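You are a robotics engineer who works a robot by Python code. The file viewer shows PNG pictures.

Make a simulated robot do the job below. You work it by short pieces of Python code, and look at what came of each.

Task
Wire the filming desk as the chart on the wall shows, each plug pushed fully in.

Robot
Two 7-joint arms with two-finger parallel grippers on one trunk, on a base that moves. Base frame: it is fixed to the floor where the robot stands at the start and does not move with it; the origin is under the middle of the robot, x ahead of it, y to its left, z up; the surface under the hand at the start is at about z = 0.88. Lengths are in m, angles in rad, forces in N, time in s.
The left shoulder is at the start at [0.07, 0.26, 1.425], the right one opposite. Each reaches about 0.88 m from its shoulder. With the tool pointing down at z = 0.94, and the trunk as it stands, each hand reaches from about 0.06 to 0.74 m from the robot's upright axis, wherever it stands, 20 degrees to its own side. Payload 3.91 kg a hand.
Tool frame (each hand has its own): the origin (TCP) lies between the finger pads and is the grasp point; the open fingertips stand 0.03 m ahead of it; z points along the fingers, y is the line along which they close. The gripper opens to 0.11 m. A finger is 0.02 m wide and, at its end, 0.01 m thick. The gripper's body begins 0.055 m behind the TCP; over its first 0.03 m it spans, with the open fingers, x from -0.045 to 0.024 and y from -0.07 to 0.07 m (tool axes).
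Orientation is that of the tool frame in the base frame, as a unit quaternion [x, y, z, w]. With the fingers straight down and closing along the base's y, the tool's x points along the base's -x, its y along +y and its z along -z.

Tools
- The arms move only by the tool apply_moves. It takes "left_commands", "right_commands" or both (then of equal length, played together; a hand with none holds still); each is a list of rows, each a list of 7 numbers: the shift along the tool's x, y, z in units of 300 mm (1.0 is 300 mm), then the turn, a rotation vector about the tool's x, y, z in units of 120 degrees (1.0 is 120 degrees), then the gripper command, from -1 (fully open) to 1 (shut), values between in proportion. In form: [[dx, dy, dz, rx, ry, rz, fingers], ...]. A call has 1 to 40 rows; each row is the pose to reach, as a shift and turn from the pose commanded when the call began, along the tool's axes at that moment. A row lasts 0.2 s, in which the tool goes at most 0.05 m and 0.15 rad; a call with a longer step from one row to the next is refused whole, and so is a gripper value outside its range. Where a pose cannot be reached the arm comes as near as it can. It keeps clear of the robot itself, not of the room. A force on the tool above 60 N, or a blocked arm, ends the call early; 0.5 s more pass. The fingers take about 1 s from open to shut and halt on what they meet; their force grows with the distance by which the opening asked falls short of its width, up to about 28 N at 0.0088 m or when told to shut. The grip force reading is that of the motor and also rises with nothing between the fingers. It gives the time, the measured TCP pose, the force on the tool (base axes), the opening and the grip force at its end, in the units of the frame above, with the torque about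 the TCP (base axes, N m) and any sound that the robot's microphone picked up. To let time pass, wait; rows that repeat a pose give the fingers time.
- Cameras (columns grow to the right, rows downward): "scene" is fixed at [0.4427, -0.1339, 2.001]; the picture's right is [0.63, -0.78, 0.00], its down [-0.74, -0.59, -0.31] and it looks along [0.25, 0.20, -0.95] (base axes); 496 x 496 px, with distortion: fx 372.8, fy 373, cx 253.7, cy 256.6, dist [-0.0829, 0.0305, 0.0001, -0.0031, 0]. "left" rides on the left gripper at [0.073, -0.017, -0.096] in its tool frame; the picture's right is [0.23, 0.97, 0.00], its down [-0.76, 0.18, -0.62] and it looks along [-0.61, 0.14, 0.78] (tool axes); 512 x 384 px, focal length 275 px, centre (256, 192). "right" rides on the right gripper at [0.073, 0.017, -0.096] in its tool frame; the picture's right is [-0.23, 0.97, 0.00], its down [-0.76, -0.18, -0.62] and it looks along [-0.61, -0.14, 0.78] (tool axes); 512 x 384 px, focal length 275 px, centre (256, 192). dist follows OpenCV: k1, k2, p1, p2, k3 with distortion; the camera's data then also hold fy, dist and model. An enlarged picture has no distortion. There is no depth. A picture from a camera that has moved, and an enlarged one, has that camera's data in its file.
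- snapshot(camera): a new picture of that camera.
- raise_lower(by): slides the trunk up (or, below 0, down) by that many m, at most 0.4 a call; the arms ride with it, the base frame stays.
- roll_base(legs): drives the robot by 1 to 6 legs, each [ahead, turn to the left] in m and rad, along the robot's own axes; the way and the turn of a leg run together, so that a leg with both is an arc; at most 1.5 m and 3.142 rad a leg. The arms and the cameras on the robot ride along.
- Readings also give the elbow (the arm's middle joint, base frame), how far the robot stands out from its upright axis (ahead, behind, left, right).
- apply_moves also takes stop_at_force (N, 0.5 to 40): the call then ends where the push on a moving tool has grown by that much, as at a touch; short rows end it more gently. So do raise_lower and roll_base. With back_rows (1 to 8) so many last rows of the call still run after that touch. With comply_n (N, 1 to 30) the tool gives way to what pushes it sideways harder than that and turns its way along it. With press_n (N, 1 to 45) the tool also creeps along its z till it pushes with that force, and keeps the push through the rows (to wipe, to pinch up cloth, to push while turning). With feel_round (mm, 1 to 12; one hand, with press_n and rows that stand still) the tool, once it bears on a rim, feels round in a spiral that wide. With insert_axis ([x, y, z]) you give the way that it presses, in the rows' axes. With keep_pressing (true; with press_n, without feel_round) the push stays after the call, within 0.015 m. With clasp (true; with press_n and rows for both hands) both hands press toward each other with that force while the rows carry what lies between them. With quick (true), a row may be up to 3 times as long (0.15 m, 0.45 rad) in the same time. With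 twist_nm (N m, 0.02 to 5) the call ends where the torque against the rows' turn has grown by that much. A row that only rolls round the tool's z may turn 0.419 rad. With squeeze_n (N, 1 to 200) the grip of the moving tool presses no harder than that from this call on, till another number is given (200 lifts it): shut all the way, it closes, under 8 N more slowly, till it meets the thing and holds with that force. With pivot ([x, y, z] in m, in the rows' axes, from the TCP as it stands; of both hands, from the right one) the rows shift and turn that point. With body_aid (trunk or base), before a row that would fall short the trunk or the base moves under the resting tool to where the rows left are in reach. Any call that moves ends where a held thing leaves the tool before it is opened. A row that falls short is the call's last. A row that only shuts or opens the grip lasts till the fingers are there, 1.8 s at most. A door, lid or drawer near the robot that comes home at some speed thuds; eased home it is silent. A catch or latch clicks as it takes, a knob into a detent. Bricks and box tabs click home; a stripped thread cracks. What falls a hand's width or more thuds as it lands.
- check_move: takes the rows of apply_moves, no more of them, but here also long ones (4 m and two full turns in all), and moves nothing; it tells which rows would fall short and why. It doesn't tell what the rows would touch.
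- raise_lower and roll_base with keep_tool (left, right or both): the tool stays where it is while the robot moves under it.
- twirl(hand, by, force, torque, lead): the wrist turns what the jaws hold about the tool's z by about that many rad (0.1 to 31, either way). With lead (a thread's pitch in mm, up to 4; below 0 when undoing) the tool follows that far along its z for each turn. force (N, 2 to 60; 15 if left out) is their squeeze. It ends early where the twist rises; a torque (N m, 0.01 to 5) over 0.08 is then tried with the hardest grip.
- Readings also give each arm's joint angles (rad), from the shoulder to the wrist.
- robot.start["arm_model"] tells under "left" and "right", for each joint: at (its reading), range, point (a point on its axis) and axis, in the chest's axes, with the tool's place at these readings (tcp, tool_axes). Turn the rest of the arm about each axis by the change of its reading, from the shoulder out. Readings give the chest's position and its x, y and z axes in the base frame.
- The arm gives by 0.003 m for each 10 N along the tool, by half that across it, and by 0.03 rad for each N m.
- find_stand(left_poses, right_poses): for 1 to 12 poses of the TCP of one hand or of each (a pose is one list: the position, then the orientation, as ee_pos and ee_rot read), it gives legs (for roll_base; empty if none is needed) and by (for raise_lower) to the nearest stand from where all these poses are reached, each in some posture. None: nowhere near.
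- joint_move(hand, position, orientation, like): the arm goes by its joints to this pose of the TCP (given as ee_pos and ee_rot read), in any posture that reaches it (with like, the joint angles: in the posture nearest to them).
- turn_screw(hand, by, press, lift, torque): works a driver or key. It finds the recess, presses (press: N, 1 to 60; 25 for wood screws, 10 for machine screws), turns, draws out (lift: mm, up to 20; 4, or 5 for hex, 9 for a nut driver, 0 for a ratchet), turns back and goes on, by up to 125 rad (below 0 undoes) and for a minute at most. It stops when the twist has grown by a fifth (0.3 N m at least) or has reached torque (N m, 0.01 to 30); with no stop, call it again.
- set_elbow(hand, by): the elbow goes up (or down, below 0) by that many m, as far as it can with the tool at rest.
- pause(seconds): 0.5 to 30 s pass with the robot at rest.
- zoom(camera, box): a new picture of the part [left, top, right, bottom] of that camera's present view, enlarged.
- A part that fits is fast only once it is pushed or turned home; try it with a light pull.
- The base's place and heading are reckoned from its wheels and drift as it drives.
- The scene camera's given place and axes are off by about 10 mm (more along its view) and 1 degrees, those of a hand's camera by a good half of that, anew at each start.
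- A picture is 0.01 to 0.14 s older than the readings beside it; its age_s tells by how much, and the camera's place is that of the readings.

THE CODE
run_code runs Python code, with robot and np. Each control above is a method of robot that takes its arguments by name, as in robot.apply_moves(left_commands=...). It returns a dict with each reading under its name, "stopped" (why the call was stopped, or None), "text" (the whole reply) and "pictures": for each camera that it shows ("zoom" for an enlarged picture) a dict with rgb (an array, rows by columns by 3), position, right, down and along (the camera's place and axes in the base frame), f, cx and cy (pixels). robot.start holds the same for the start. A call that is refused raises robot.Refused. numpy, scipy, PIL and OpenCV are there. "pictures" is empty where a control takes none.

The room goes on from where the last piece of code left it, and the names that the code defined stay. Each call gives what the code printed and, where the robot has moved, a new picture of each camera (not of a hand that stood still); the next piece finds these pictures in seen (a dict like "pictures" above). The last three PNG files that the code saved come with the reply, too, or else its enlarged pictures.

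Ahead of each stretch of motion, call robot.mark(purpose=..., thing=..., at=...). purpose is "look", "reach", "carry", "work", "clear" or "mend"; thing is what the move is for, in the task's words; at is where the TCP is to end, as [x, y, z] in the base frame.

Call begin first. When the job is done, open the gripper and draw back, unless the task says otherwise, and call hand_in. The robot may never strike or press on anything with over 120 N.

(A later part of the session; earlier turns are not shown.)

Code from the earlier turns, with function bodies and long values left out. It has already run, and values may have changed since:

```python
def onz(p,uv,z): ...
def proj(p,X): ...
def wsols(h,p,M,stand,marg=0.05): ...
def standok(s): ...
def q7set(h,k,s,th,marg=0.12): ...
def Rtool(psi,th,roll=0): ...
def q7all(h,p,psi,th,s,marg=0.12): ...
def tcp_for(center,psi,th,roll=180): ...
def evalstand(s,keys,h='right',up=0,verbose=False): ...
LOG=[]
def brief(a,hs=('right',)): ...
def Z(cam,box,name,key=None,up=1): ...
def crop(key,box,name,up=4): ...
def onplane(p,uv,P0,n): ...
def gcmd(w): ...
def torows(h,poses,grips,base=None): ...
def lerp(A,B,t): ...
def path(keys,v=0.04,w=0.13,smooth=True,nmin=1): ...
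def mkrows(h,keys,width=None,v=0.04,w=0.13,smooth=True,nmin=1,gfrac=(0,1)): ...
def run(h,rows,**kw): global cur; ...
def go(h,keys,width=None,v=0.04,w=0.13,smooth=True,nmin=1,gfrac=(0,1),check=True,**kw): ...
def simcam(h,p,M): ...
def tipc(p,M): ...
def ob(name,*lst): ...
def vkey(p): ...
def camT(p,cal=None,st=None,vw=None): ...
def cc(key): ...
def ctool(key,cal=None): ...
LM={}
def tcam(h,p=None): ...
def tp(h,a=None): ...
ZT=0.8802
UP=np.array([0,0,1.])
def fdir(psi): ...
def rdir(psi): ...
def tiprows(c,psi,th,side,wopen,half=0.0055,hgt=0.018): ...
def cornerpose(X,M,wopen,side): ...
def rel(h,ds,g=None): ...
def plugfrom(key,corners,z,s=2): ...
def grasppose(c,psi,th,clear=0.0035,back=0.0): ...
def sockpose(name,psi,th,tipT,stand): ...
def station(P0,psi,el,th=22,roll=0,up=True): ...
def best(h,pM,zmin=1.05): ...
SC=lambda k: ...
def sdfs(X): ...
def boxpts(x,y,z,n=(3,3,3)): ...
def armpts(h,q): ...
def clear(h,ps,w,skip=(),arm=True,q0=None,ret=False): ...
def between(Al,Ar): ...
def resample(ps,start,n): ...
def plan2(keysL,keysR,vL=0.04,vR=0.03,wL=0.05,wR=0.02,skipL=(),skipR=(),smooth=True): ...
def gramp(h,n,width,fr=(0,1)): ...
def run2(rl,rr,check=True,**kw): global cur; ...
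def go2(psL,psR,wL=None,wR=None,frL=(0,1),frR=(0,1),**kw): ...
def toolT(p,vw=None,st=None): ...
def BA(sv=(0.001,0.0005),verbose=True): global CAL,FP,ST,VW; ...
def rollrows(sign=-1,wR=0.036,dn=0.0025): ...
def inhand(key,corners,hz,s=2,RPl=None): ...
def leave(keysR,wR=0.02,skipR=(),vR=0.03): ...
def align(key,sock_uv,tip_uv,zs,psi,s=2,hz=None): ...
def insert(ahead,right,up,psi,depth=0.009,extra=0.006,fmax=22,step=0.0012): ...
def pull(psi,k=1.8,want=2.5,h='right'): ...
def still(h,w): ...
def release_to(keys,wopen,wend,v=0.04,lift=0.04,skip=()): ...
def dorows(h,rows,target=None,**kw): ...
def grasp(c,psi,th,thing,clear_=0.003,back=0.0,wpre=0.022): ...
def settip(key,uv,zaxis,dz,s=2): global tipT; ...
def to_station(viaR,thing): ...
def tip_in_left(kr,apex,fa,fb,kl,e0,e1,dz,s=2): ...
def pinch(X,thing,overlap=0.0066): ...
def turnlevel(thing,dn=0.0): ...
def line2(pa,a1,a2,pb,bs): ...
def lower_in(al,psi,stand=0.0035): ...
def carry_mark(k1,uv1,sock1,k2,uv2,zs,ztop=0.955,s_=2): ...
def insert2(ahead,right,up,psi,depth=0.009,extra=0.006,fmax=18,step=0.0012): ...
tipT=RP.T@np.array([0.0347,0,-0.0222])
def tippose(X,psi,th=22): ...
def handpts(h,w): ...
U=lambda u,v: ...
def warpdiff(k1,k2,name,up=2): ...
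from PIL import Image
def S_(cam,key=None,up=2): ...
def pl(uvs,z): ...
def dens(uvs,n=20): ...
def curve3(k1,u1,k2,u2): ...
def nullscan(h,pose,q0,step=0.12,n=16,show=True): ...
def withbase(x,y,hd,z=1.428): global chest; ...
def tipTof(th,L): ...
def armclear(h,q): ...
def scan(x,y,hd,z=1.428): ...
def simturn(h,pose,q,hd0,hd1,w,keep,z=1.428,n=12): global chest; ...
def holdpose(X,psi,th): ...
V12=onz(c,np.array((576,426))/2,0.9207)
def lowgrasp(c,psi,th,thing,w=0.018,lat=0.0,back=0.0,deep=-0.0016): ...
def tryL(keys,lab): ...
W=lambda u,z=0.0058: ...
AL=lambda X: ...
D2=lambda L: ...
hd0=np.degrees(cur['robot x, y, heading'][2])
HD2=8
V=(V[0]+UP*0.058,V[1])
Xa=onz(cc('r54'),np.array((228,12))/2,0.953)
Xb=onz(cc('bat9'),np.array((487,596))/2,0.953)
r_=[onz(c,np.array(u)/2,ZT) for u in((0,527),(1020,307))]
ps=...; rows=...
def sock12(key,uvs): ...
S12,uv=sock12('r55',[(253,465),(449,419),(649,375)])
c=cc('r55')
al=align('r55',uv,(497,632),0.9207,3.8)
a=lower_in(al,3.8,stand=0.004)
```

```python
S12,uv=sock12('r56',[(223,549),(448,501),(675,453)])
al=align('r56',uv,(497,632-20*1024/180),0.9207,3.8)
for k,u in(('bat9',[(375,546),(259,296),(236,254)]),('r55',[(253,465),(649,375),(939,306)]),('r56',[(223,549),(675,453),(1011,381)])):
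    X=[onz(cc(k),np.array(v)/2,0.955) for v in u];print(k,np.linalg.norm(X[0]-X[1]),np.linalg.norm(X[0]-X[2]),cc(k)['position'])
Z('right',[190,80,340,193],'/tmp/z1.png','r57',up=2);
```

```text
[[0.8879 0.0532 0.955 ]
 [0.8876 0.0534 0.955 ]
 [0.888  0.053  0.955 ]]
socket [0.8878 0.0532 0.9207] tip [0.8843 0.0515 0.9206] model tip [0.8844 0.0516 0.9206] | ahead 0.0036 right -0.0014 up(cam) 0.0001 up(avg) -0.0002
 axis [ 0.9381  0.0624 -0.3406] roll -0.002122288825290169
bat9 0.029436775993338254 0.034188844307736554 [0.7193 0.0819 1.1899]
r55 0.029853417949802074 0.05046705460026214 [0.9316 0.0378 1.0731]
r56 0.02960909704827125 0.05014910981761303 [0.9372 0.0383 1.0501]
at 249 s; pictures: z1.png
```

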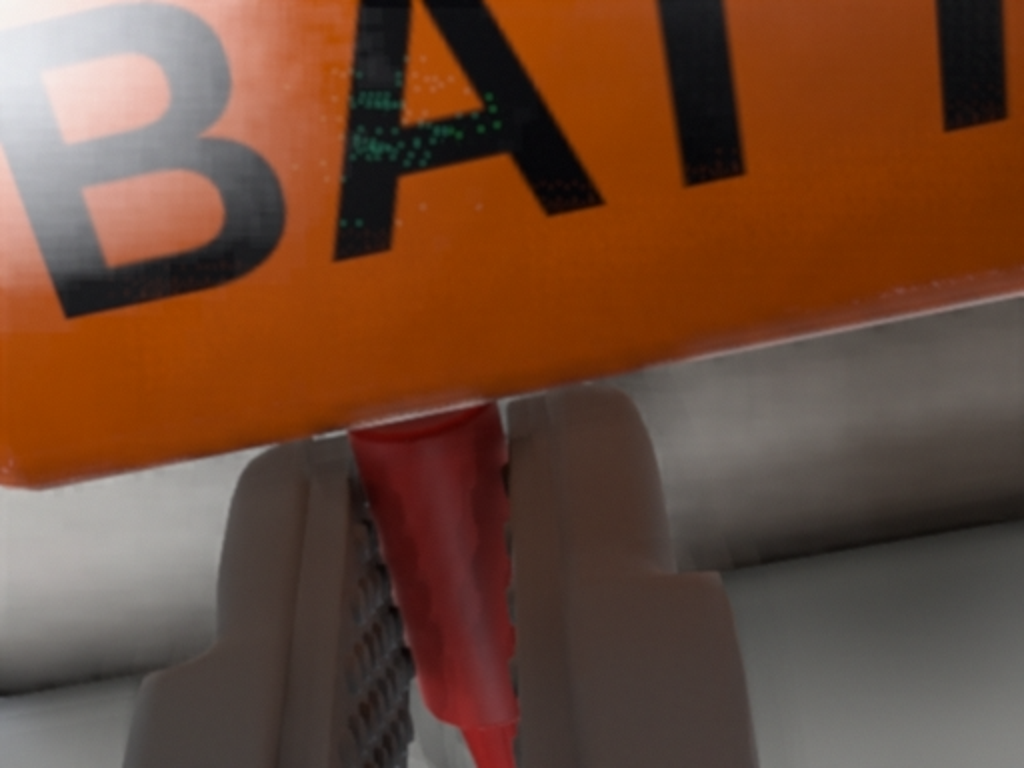

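```python
p,M=tp('right')
robot.mark(purpose="work",thing="red plug into BATTERY 12V",at=(p+fdir(3.8)*0.013).tolist())
a=insert2(al[0],al[1],0.0003,3.8,depth=0.0095,extra=0.007,fmax=17,step=0.0013)
Z('right',[160,50,340,185],'/tmp/z1.png','r58',up=2);
```

```text
t=252.1 stop=None 
 right p=[0.8731 0.0535 0.9443] F=[-10.9  -0.4   0. ] T=[-0.01  0.22 -0.01] w=0.0106 gf=28.1 q=[ 1.34  0.39 -2.17  0.74 -0.9   0.31 -0.96] E=[0.663 0.014 1.33 ]
right joints allow a turn about the tool's z of: [6.283, -2.269] |heard: snap
rows 16 travel past face 0.0095 right -0.0015 up -0.0012
at 252 s; pictures: scene, right, z1.png
```

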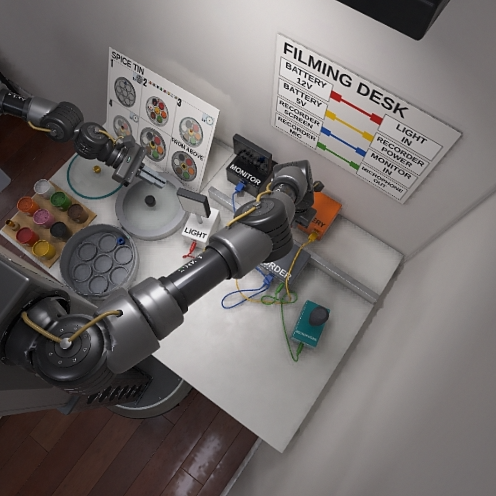

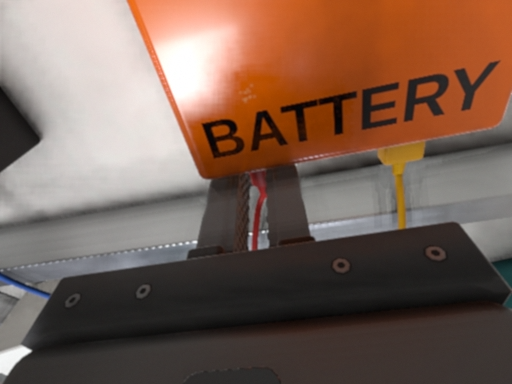

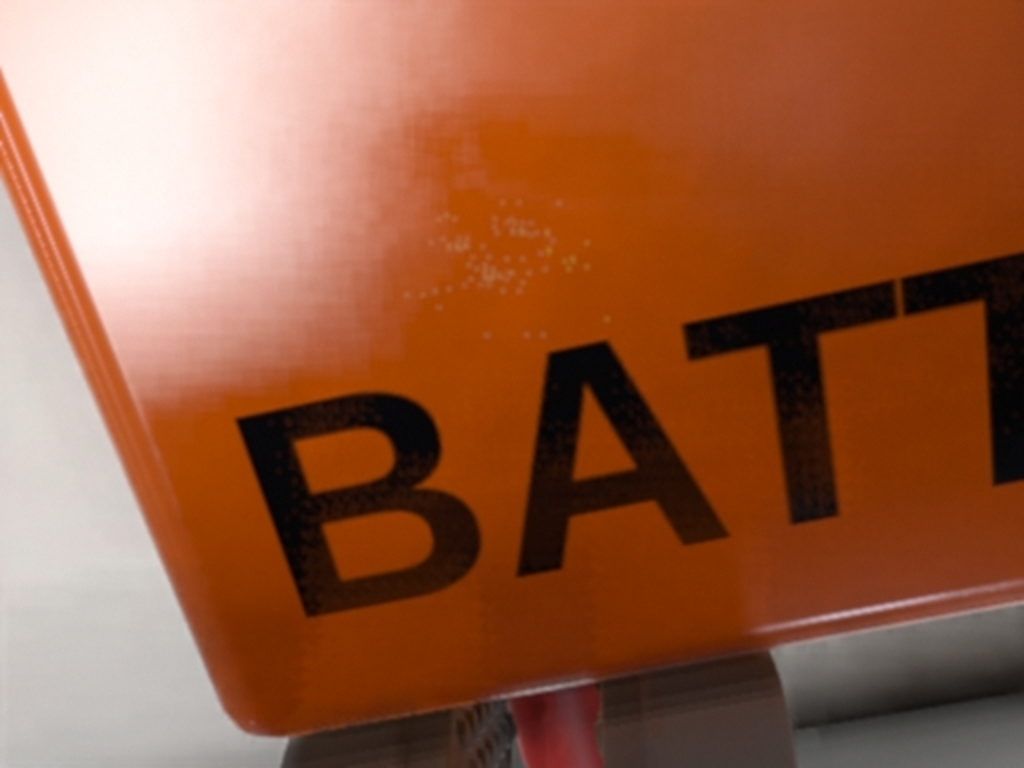

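```python
a=pull(3.8,k=1.8,want=2.5)
Z('right',[160,50,340,185],'/tmp/z1.png','r59',up=2)
p,M=tp('right');pl_,Ml=tp('left')
keysR=[(p+np.array([-0.004,0,0.06]),M),(np.array([0.80,0.055,1.10]),Rtool(3.8,10,180)),(np.array([0.68,0.06,1.19]),Rtool(3.8,22,180))]
keysL=[(np.array([0.62,0.47,1.14]),Ml)]
psR=[(p,M),(p,M)]+path([(p,M)]+keysR,v=0.035);n=len(psR)
psL=resample(path([(pl_,Ml)]+keysL,v=0.02),(pl_,Ml),n)
Ar,q=clear('right',psR[:5],0.02,ret=True);Ar,q=clear('right',psR[5:],0.11,q0=q,ret=True);Al,_=clear('left',psL,0.11,ret=True);between(Al[5:],Ar);print(n,[round(x[0][2],3) for x in psR])
```

```text
t=253.1 stop=None 
 right p=[0.8728 0.0535 0.9441] F=[ 1.1 -1.8 -0.8] T=[-0.08  0.06 -0.04] w=0.0106 gf=28.2 q=[ 1.35  0.42 -2.16  0.79 -0.9   0.27 -0.94] E=[0.664 0.007 1.332]
right joints allow a turn about the tool's z of: [6.283, -2.269]
commanded back 0.0074 moved 0.0003 pull 1.0 N
right clear mm: bat 4(r0,p55) back 23(r0,p164) rail 33(r0,p17) table 34(r0,p3) rec 46(r0,p57) | ikerr 0.0001 q [ 1.52  0.57 -2.08  1.17 -1.01  0.12 -0.83] E [ 0.657 -0.05   1.398]
right clear mm: rec 67(r0,p1) back 68(r0,p164) wall 72(r7,p173) bat 76(r0,p33) rail 88(r0,p3) | ikerr 0.0001 q [ 1.91  0.95 -1.99  2.42 -1.31 -0.36 -0.07] E [ 0.575 -0.172  1.498]
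left clear mm: head 70(r0,p33) board 98(r0,p3) pole 108(r0,p33) light 122(r0,p31) lid 122(r0,p3) | ikerr 0.0001 q [ 1.35  0.8  -1.82  2.15 -0.35 -0.17 -1.88] E [0.467 0.884 1.36 ]
between arms mm [310. 312. 310. 307. 306. 305. 305. 307.]
13 [np.float64(0.944), np.float64(0.944), np.float64(0.961), np.float64(0.993), np.float64(1.023), np.float64(1.049), np.float64(1.076), np.float64(1.101), np.float64(1.121), np.float64(1.141), np.float64(1.161), np.float64(1.18), np.float64(1.19)]
at 253 s; pictures: scene, z1.png
```

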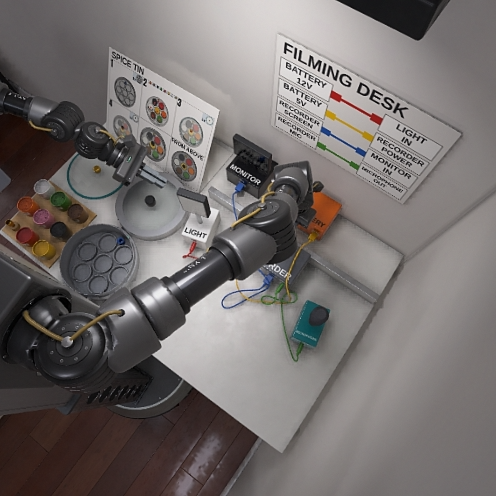

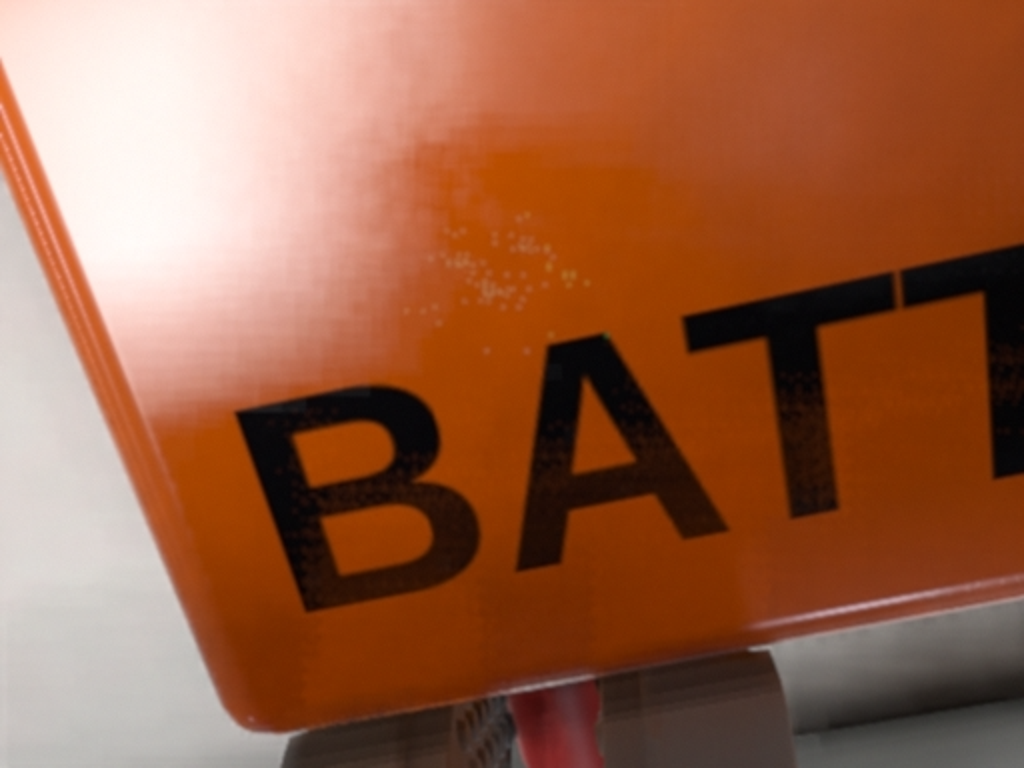

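```python
p0=tp('right')[0];f=fdir(3.8)
a=run('right',rel('right',[-0.0011*f]*4));Fp=np.array(a['right_contact_force'])@f;mv=(tp('right')[0]-p0)@f;print('pull',Fp,'moved',mv)
Z('right',[160,50,340,185],'/tmp/z0.png','r60',up=2)
if Fp>1.8:
    p,M=tp('right')
    keysR=[(p+np.array([-0.003,0,0.06]),M),(np.array([0.80,0.055,1.10]),Rtool(3.8,10,180)),(np.array([0.70,0.06,1.18]),Rtool(3.8,24,180))]
    psR=[(p,M),(p,M)]+path([(p,M)]+keysR,v=0.03);n=len(psR)
    psL=resample(path([(pl_,Ml)]+keysL,v=0.02),(pl_,Ml),n)
    gR=[gcmd(0.022)]*5+[gcmd(0.022+0.088*min(1,(i+1)/(n-6))) for i in range(n-5)]
    robot.mark(purpose="clear",thing="red plug in BATTERY 12V",at=keysR[-1][0].tolist())
    a=run2(torows('left',psL,gramp('left',n,0.11,(0.2,0.9))),torows('right',psR,gR))
    S_('right');S_('scene')
```

```text
t=254.0 stop=None 
 right p=[0.8727 0.0535 0.944 ] F=[ 5.5 -1.4 -2.9] T=[-0.04 -0.04 -0.06] w=0.0106 gf=28.0 q=[ 1.35  0.42 -2.15  0.81 -0.89  0.26 -0.94] E=[0.662 0.004 1.337]
right joints allow a turn about the tool's z of: [6.283, -2.269]
pull 5.395124615046275 moved -0.0005504275237127951
t=257.7 stop=None 
 left p=[0.6179 0.4714 1.1397] F=[-0.4  0.  -0.1] T=[ 0.01  0.   -0.01] w=0.1096 gf=0.0 q=[ 1.34  0.8  -1.8   2.16 -0.36 -0.17 -1.88] E=[0.465 0.887 1.355]
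 right p=[0.6994 0.0602 1.1821] F=[-0.2 -0.6  0. ] T=[-0.01  0.01  0.  ] w=0.1099 gf=0.1 q=[ 1.88  0.96 -1.99  2.35 -1.27 -0.4  -0.14] E=[ 0.576 -0.168  1.49 ]
left joints allow a turn about the tool's z of: [1.047, -4.887] |right joints allow a turn about the tool's z of: [3.142, -2.793] chest z 1.4282
at 258 s; pictures: scene, right, left, z0.png, s_right.png, s_scene.png
```

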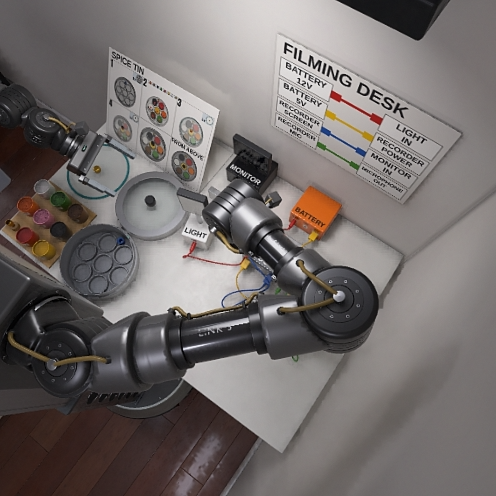

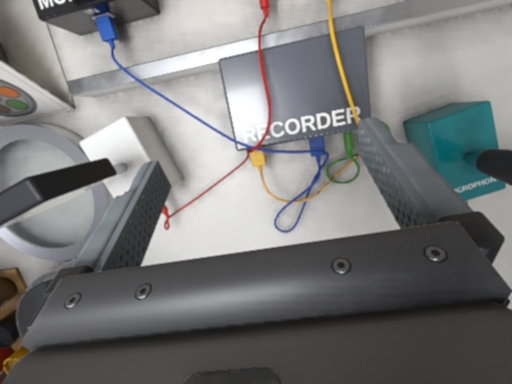

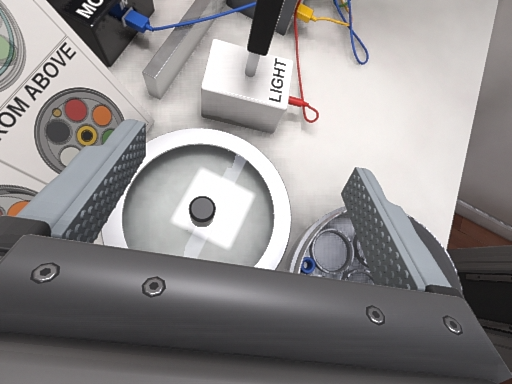

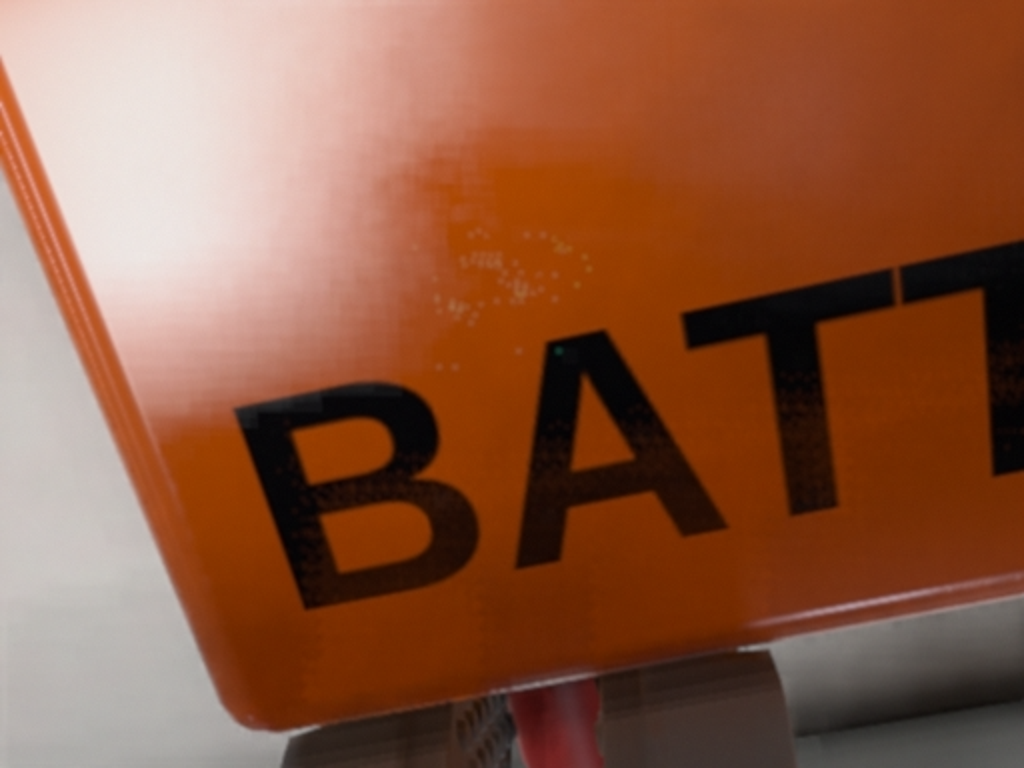

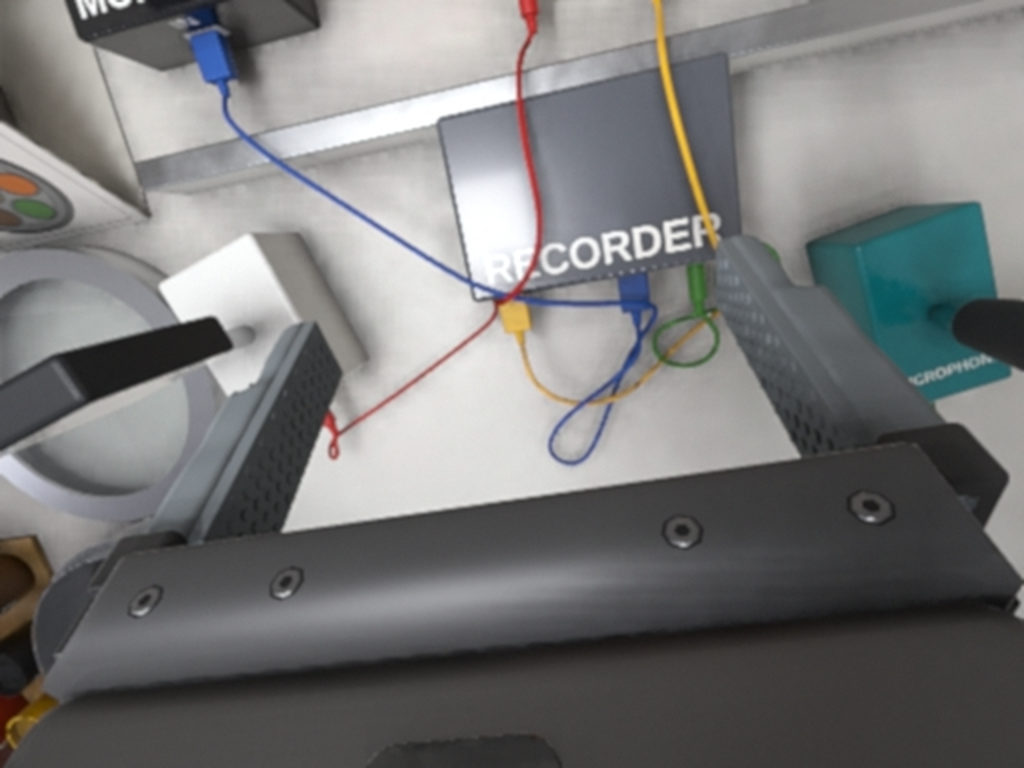

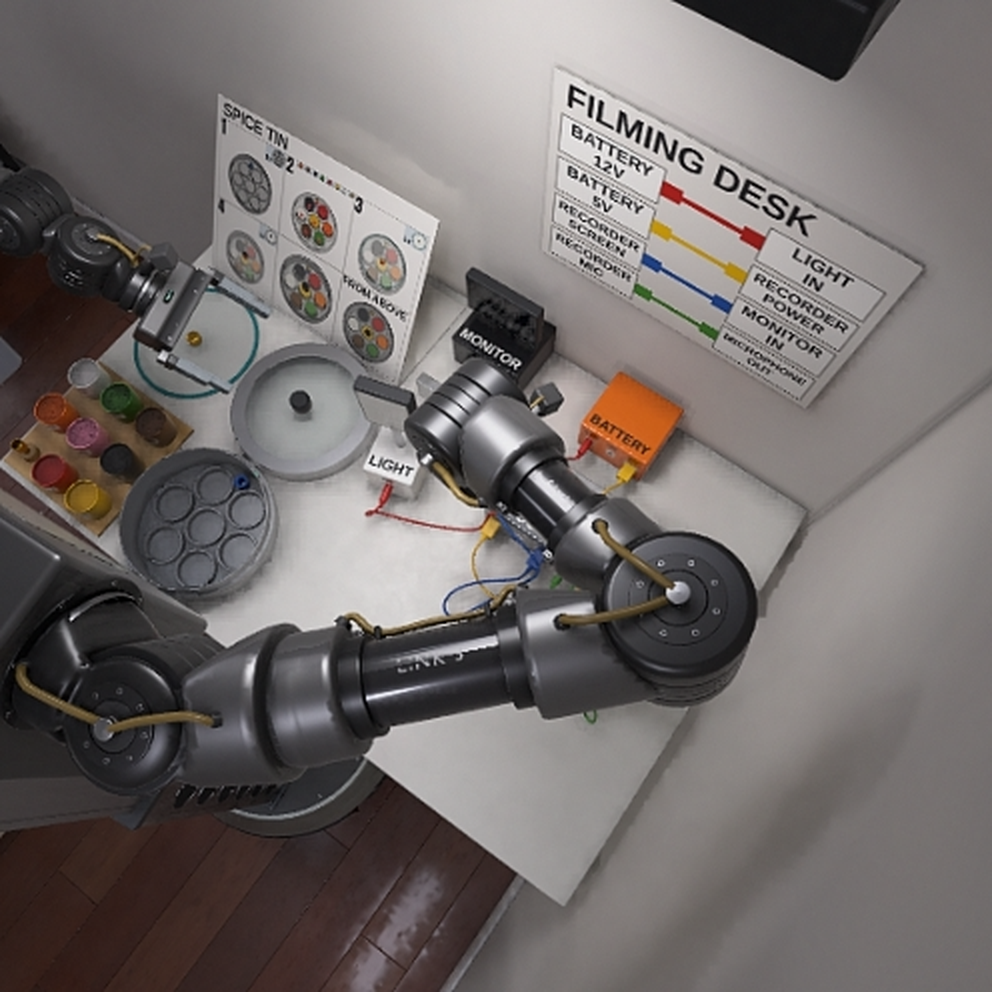

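```python
def G_(cam,box):
    return Image.fromarray(robot.zoom(camera=cam,box=box)['pictures']['zoom']['rgb'])
ims=[G_('scene',[280,200,330,250]),G_('left',[100,0,180,60]),G_('left',[260,75,340,135]),G_('right',[235,115,375,220]),G_('right',[65,0,145,60]),G_('left',[275,0,355,60])]
W_=Image.new('RGB',(1536,880),'white')
for i,im in enumerate(ims):W_.paste(im.resize((512,int(512*im.height/im.width))) if i else im.resize((496,496)),((i%3)*512,(i//3)*496))
W_.save('/tmp/fin.png')
A_=Image.fromarray(robot.start['pictures']['scene']['rgb']).crop((0,120,400,400)).resize((1000,700),Image.LANCZOS);B_=Image.fromarray(robot.snapshot(camera='scene')['pictures']['scene']['rgb']).crop((0,120,400,400)).resize((1000,700),Image.LANCZOS)
W2=Image.new('RGB',(1000,1400));W2.paste(A_,(0,0));W2.paste(B_,(0,700));W2.save('/tmp/cmp.png')
```

```text
at 258 s; pictures: fin.png, cmp.png
```

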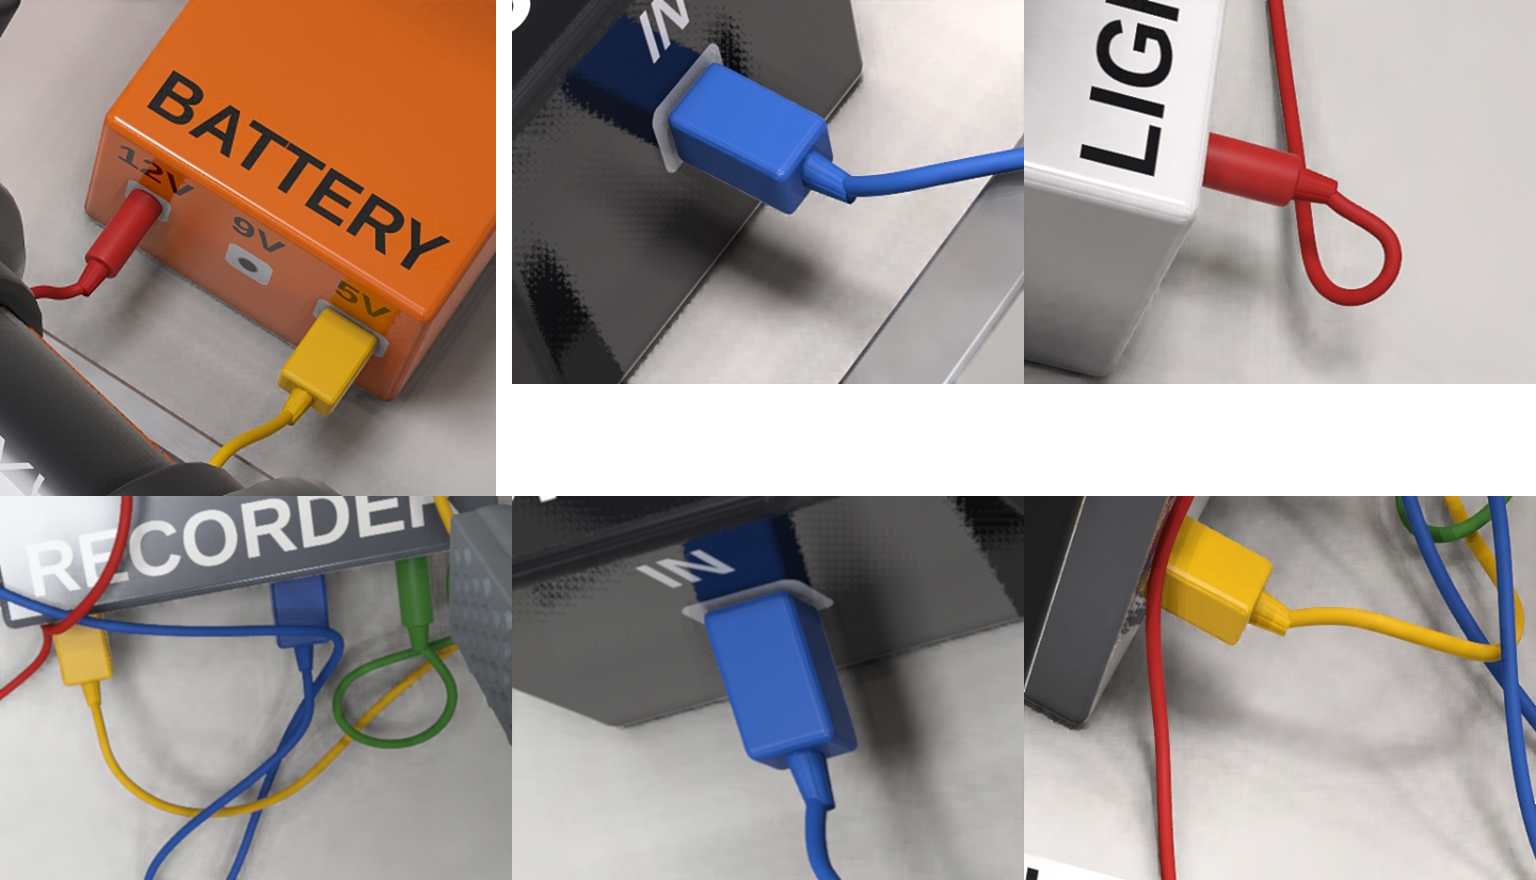

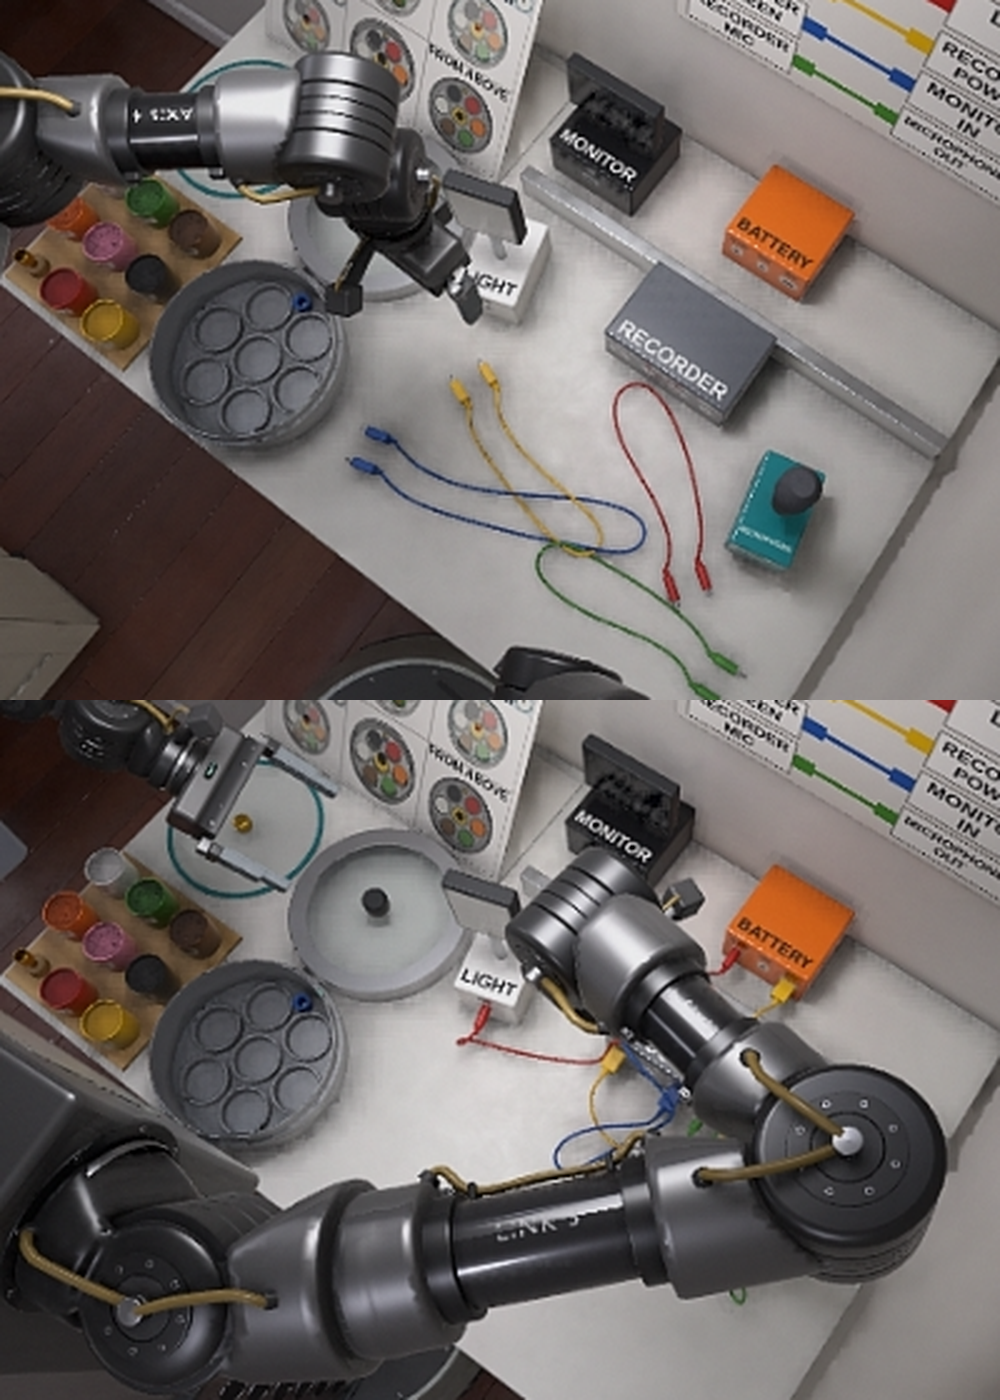

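Request:
hand_in()

```text
Handed in.
```

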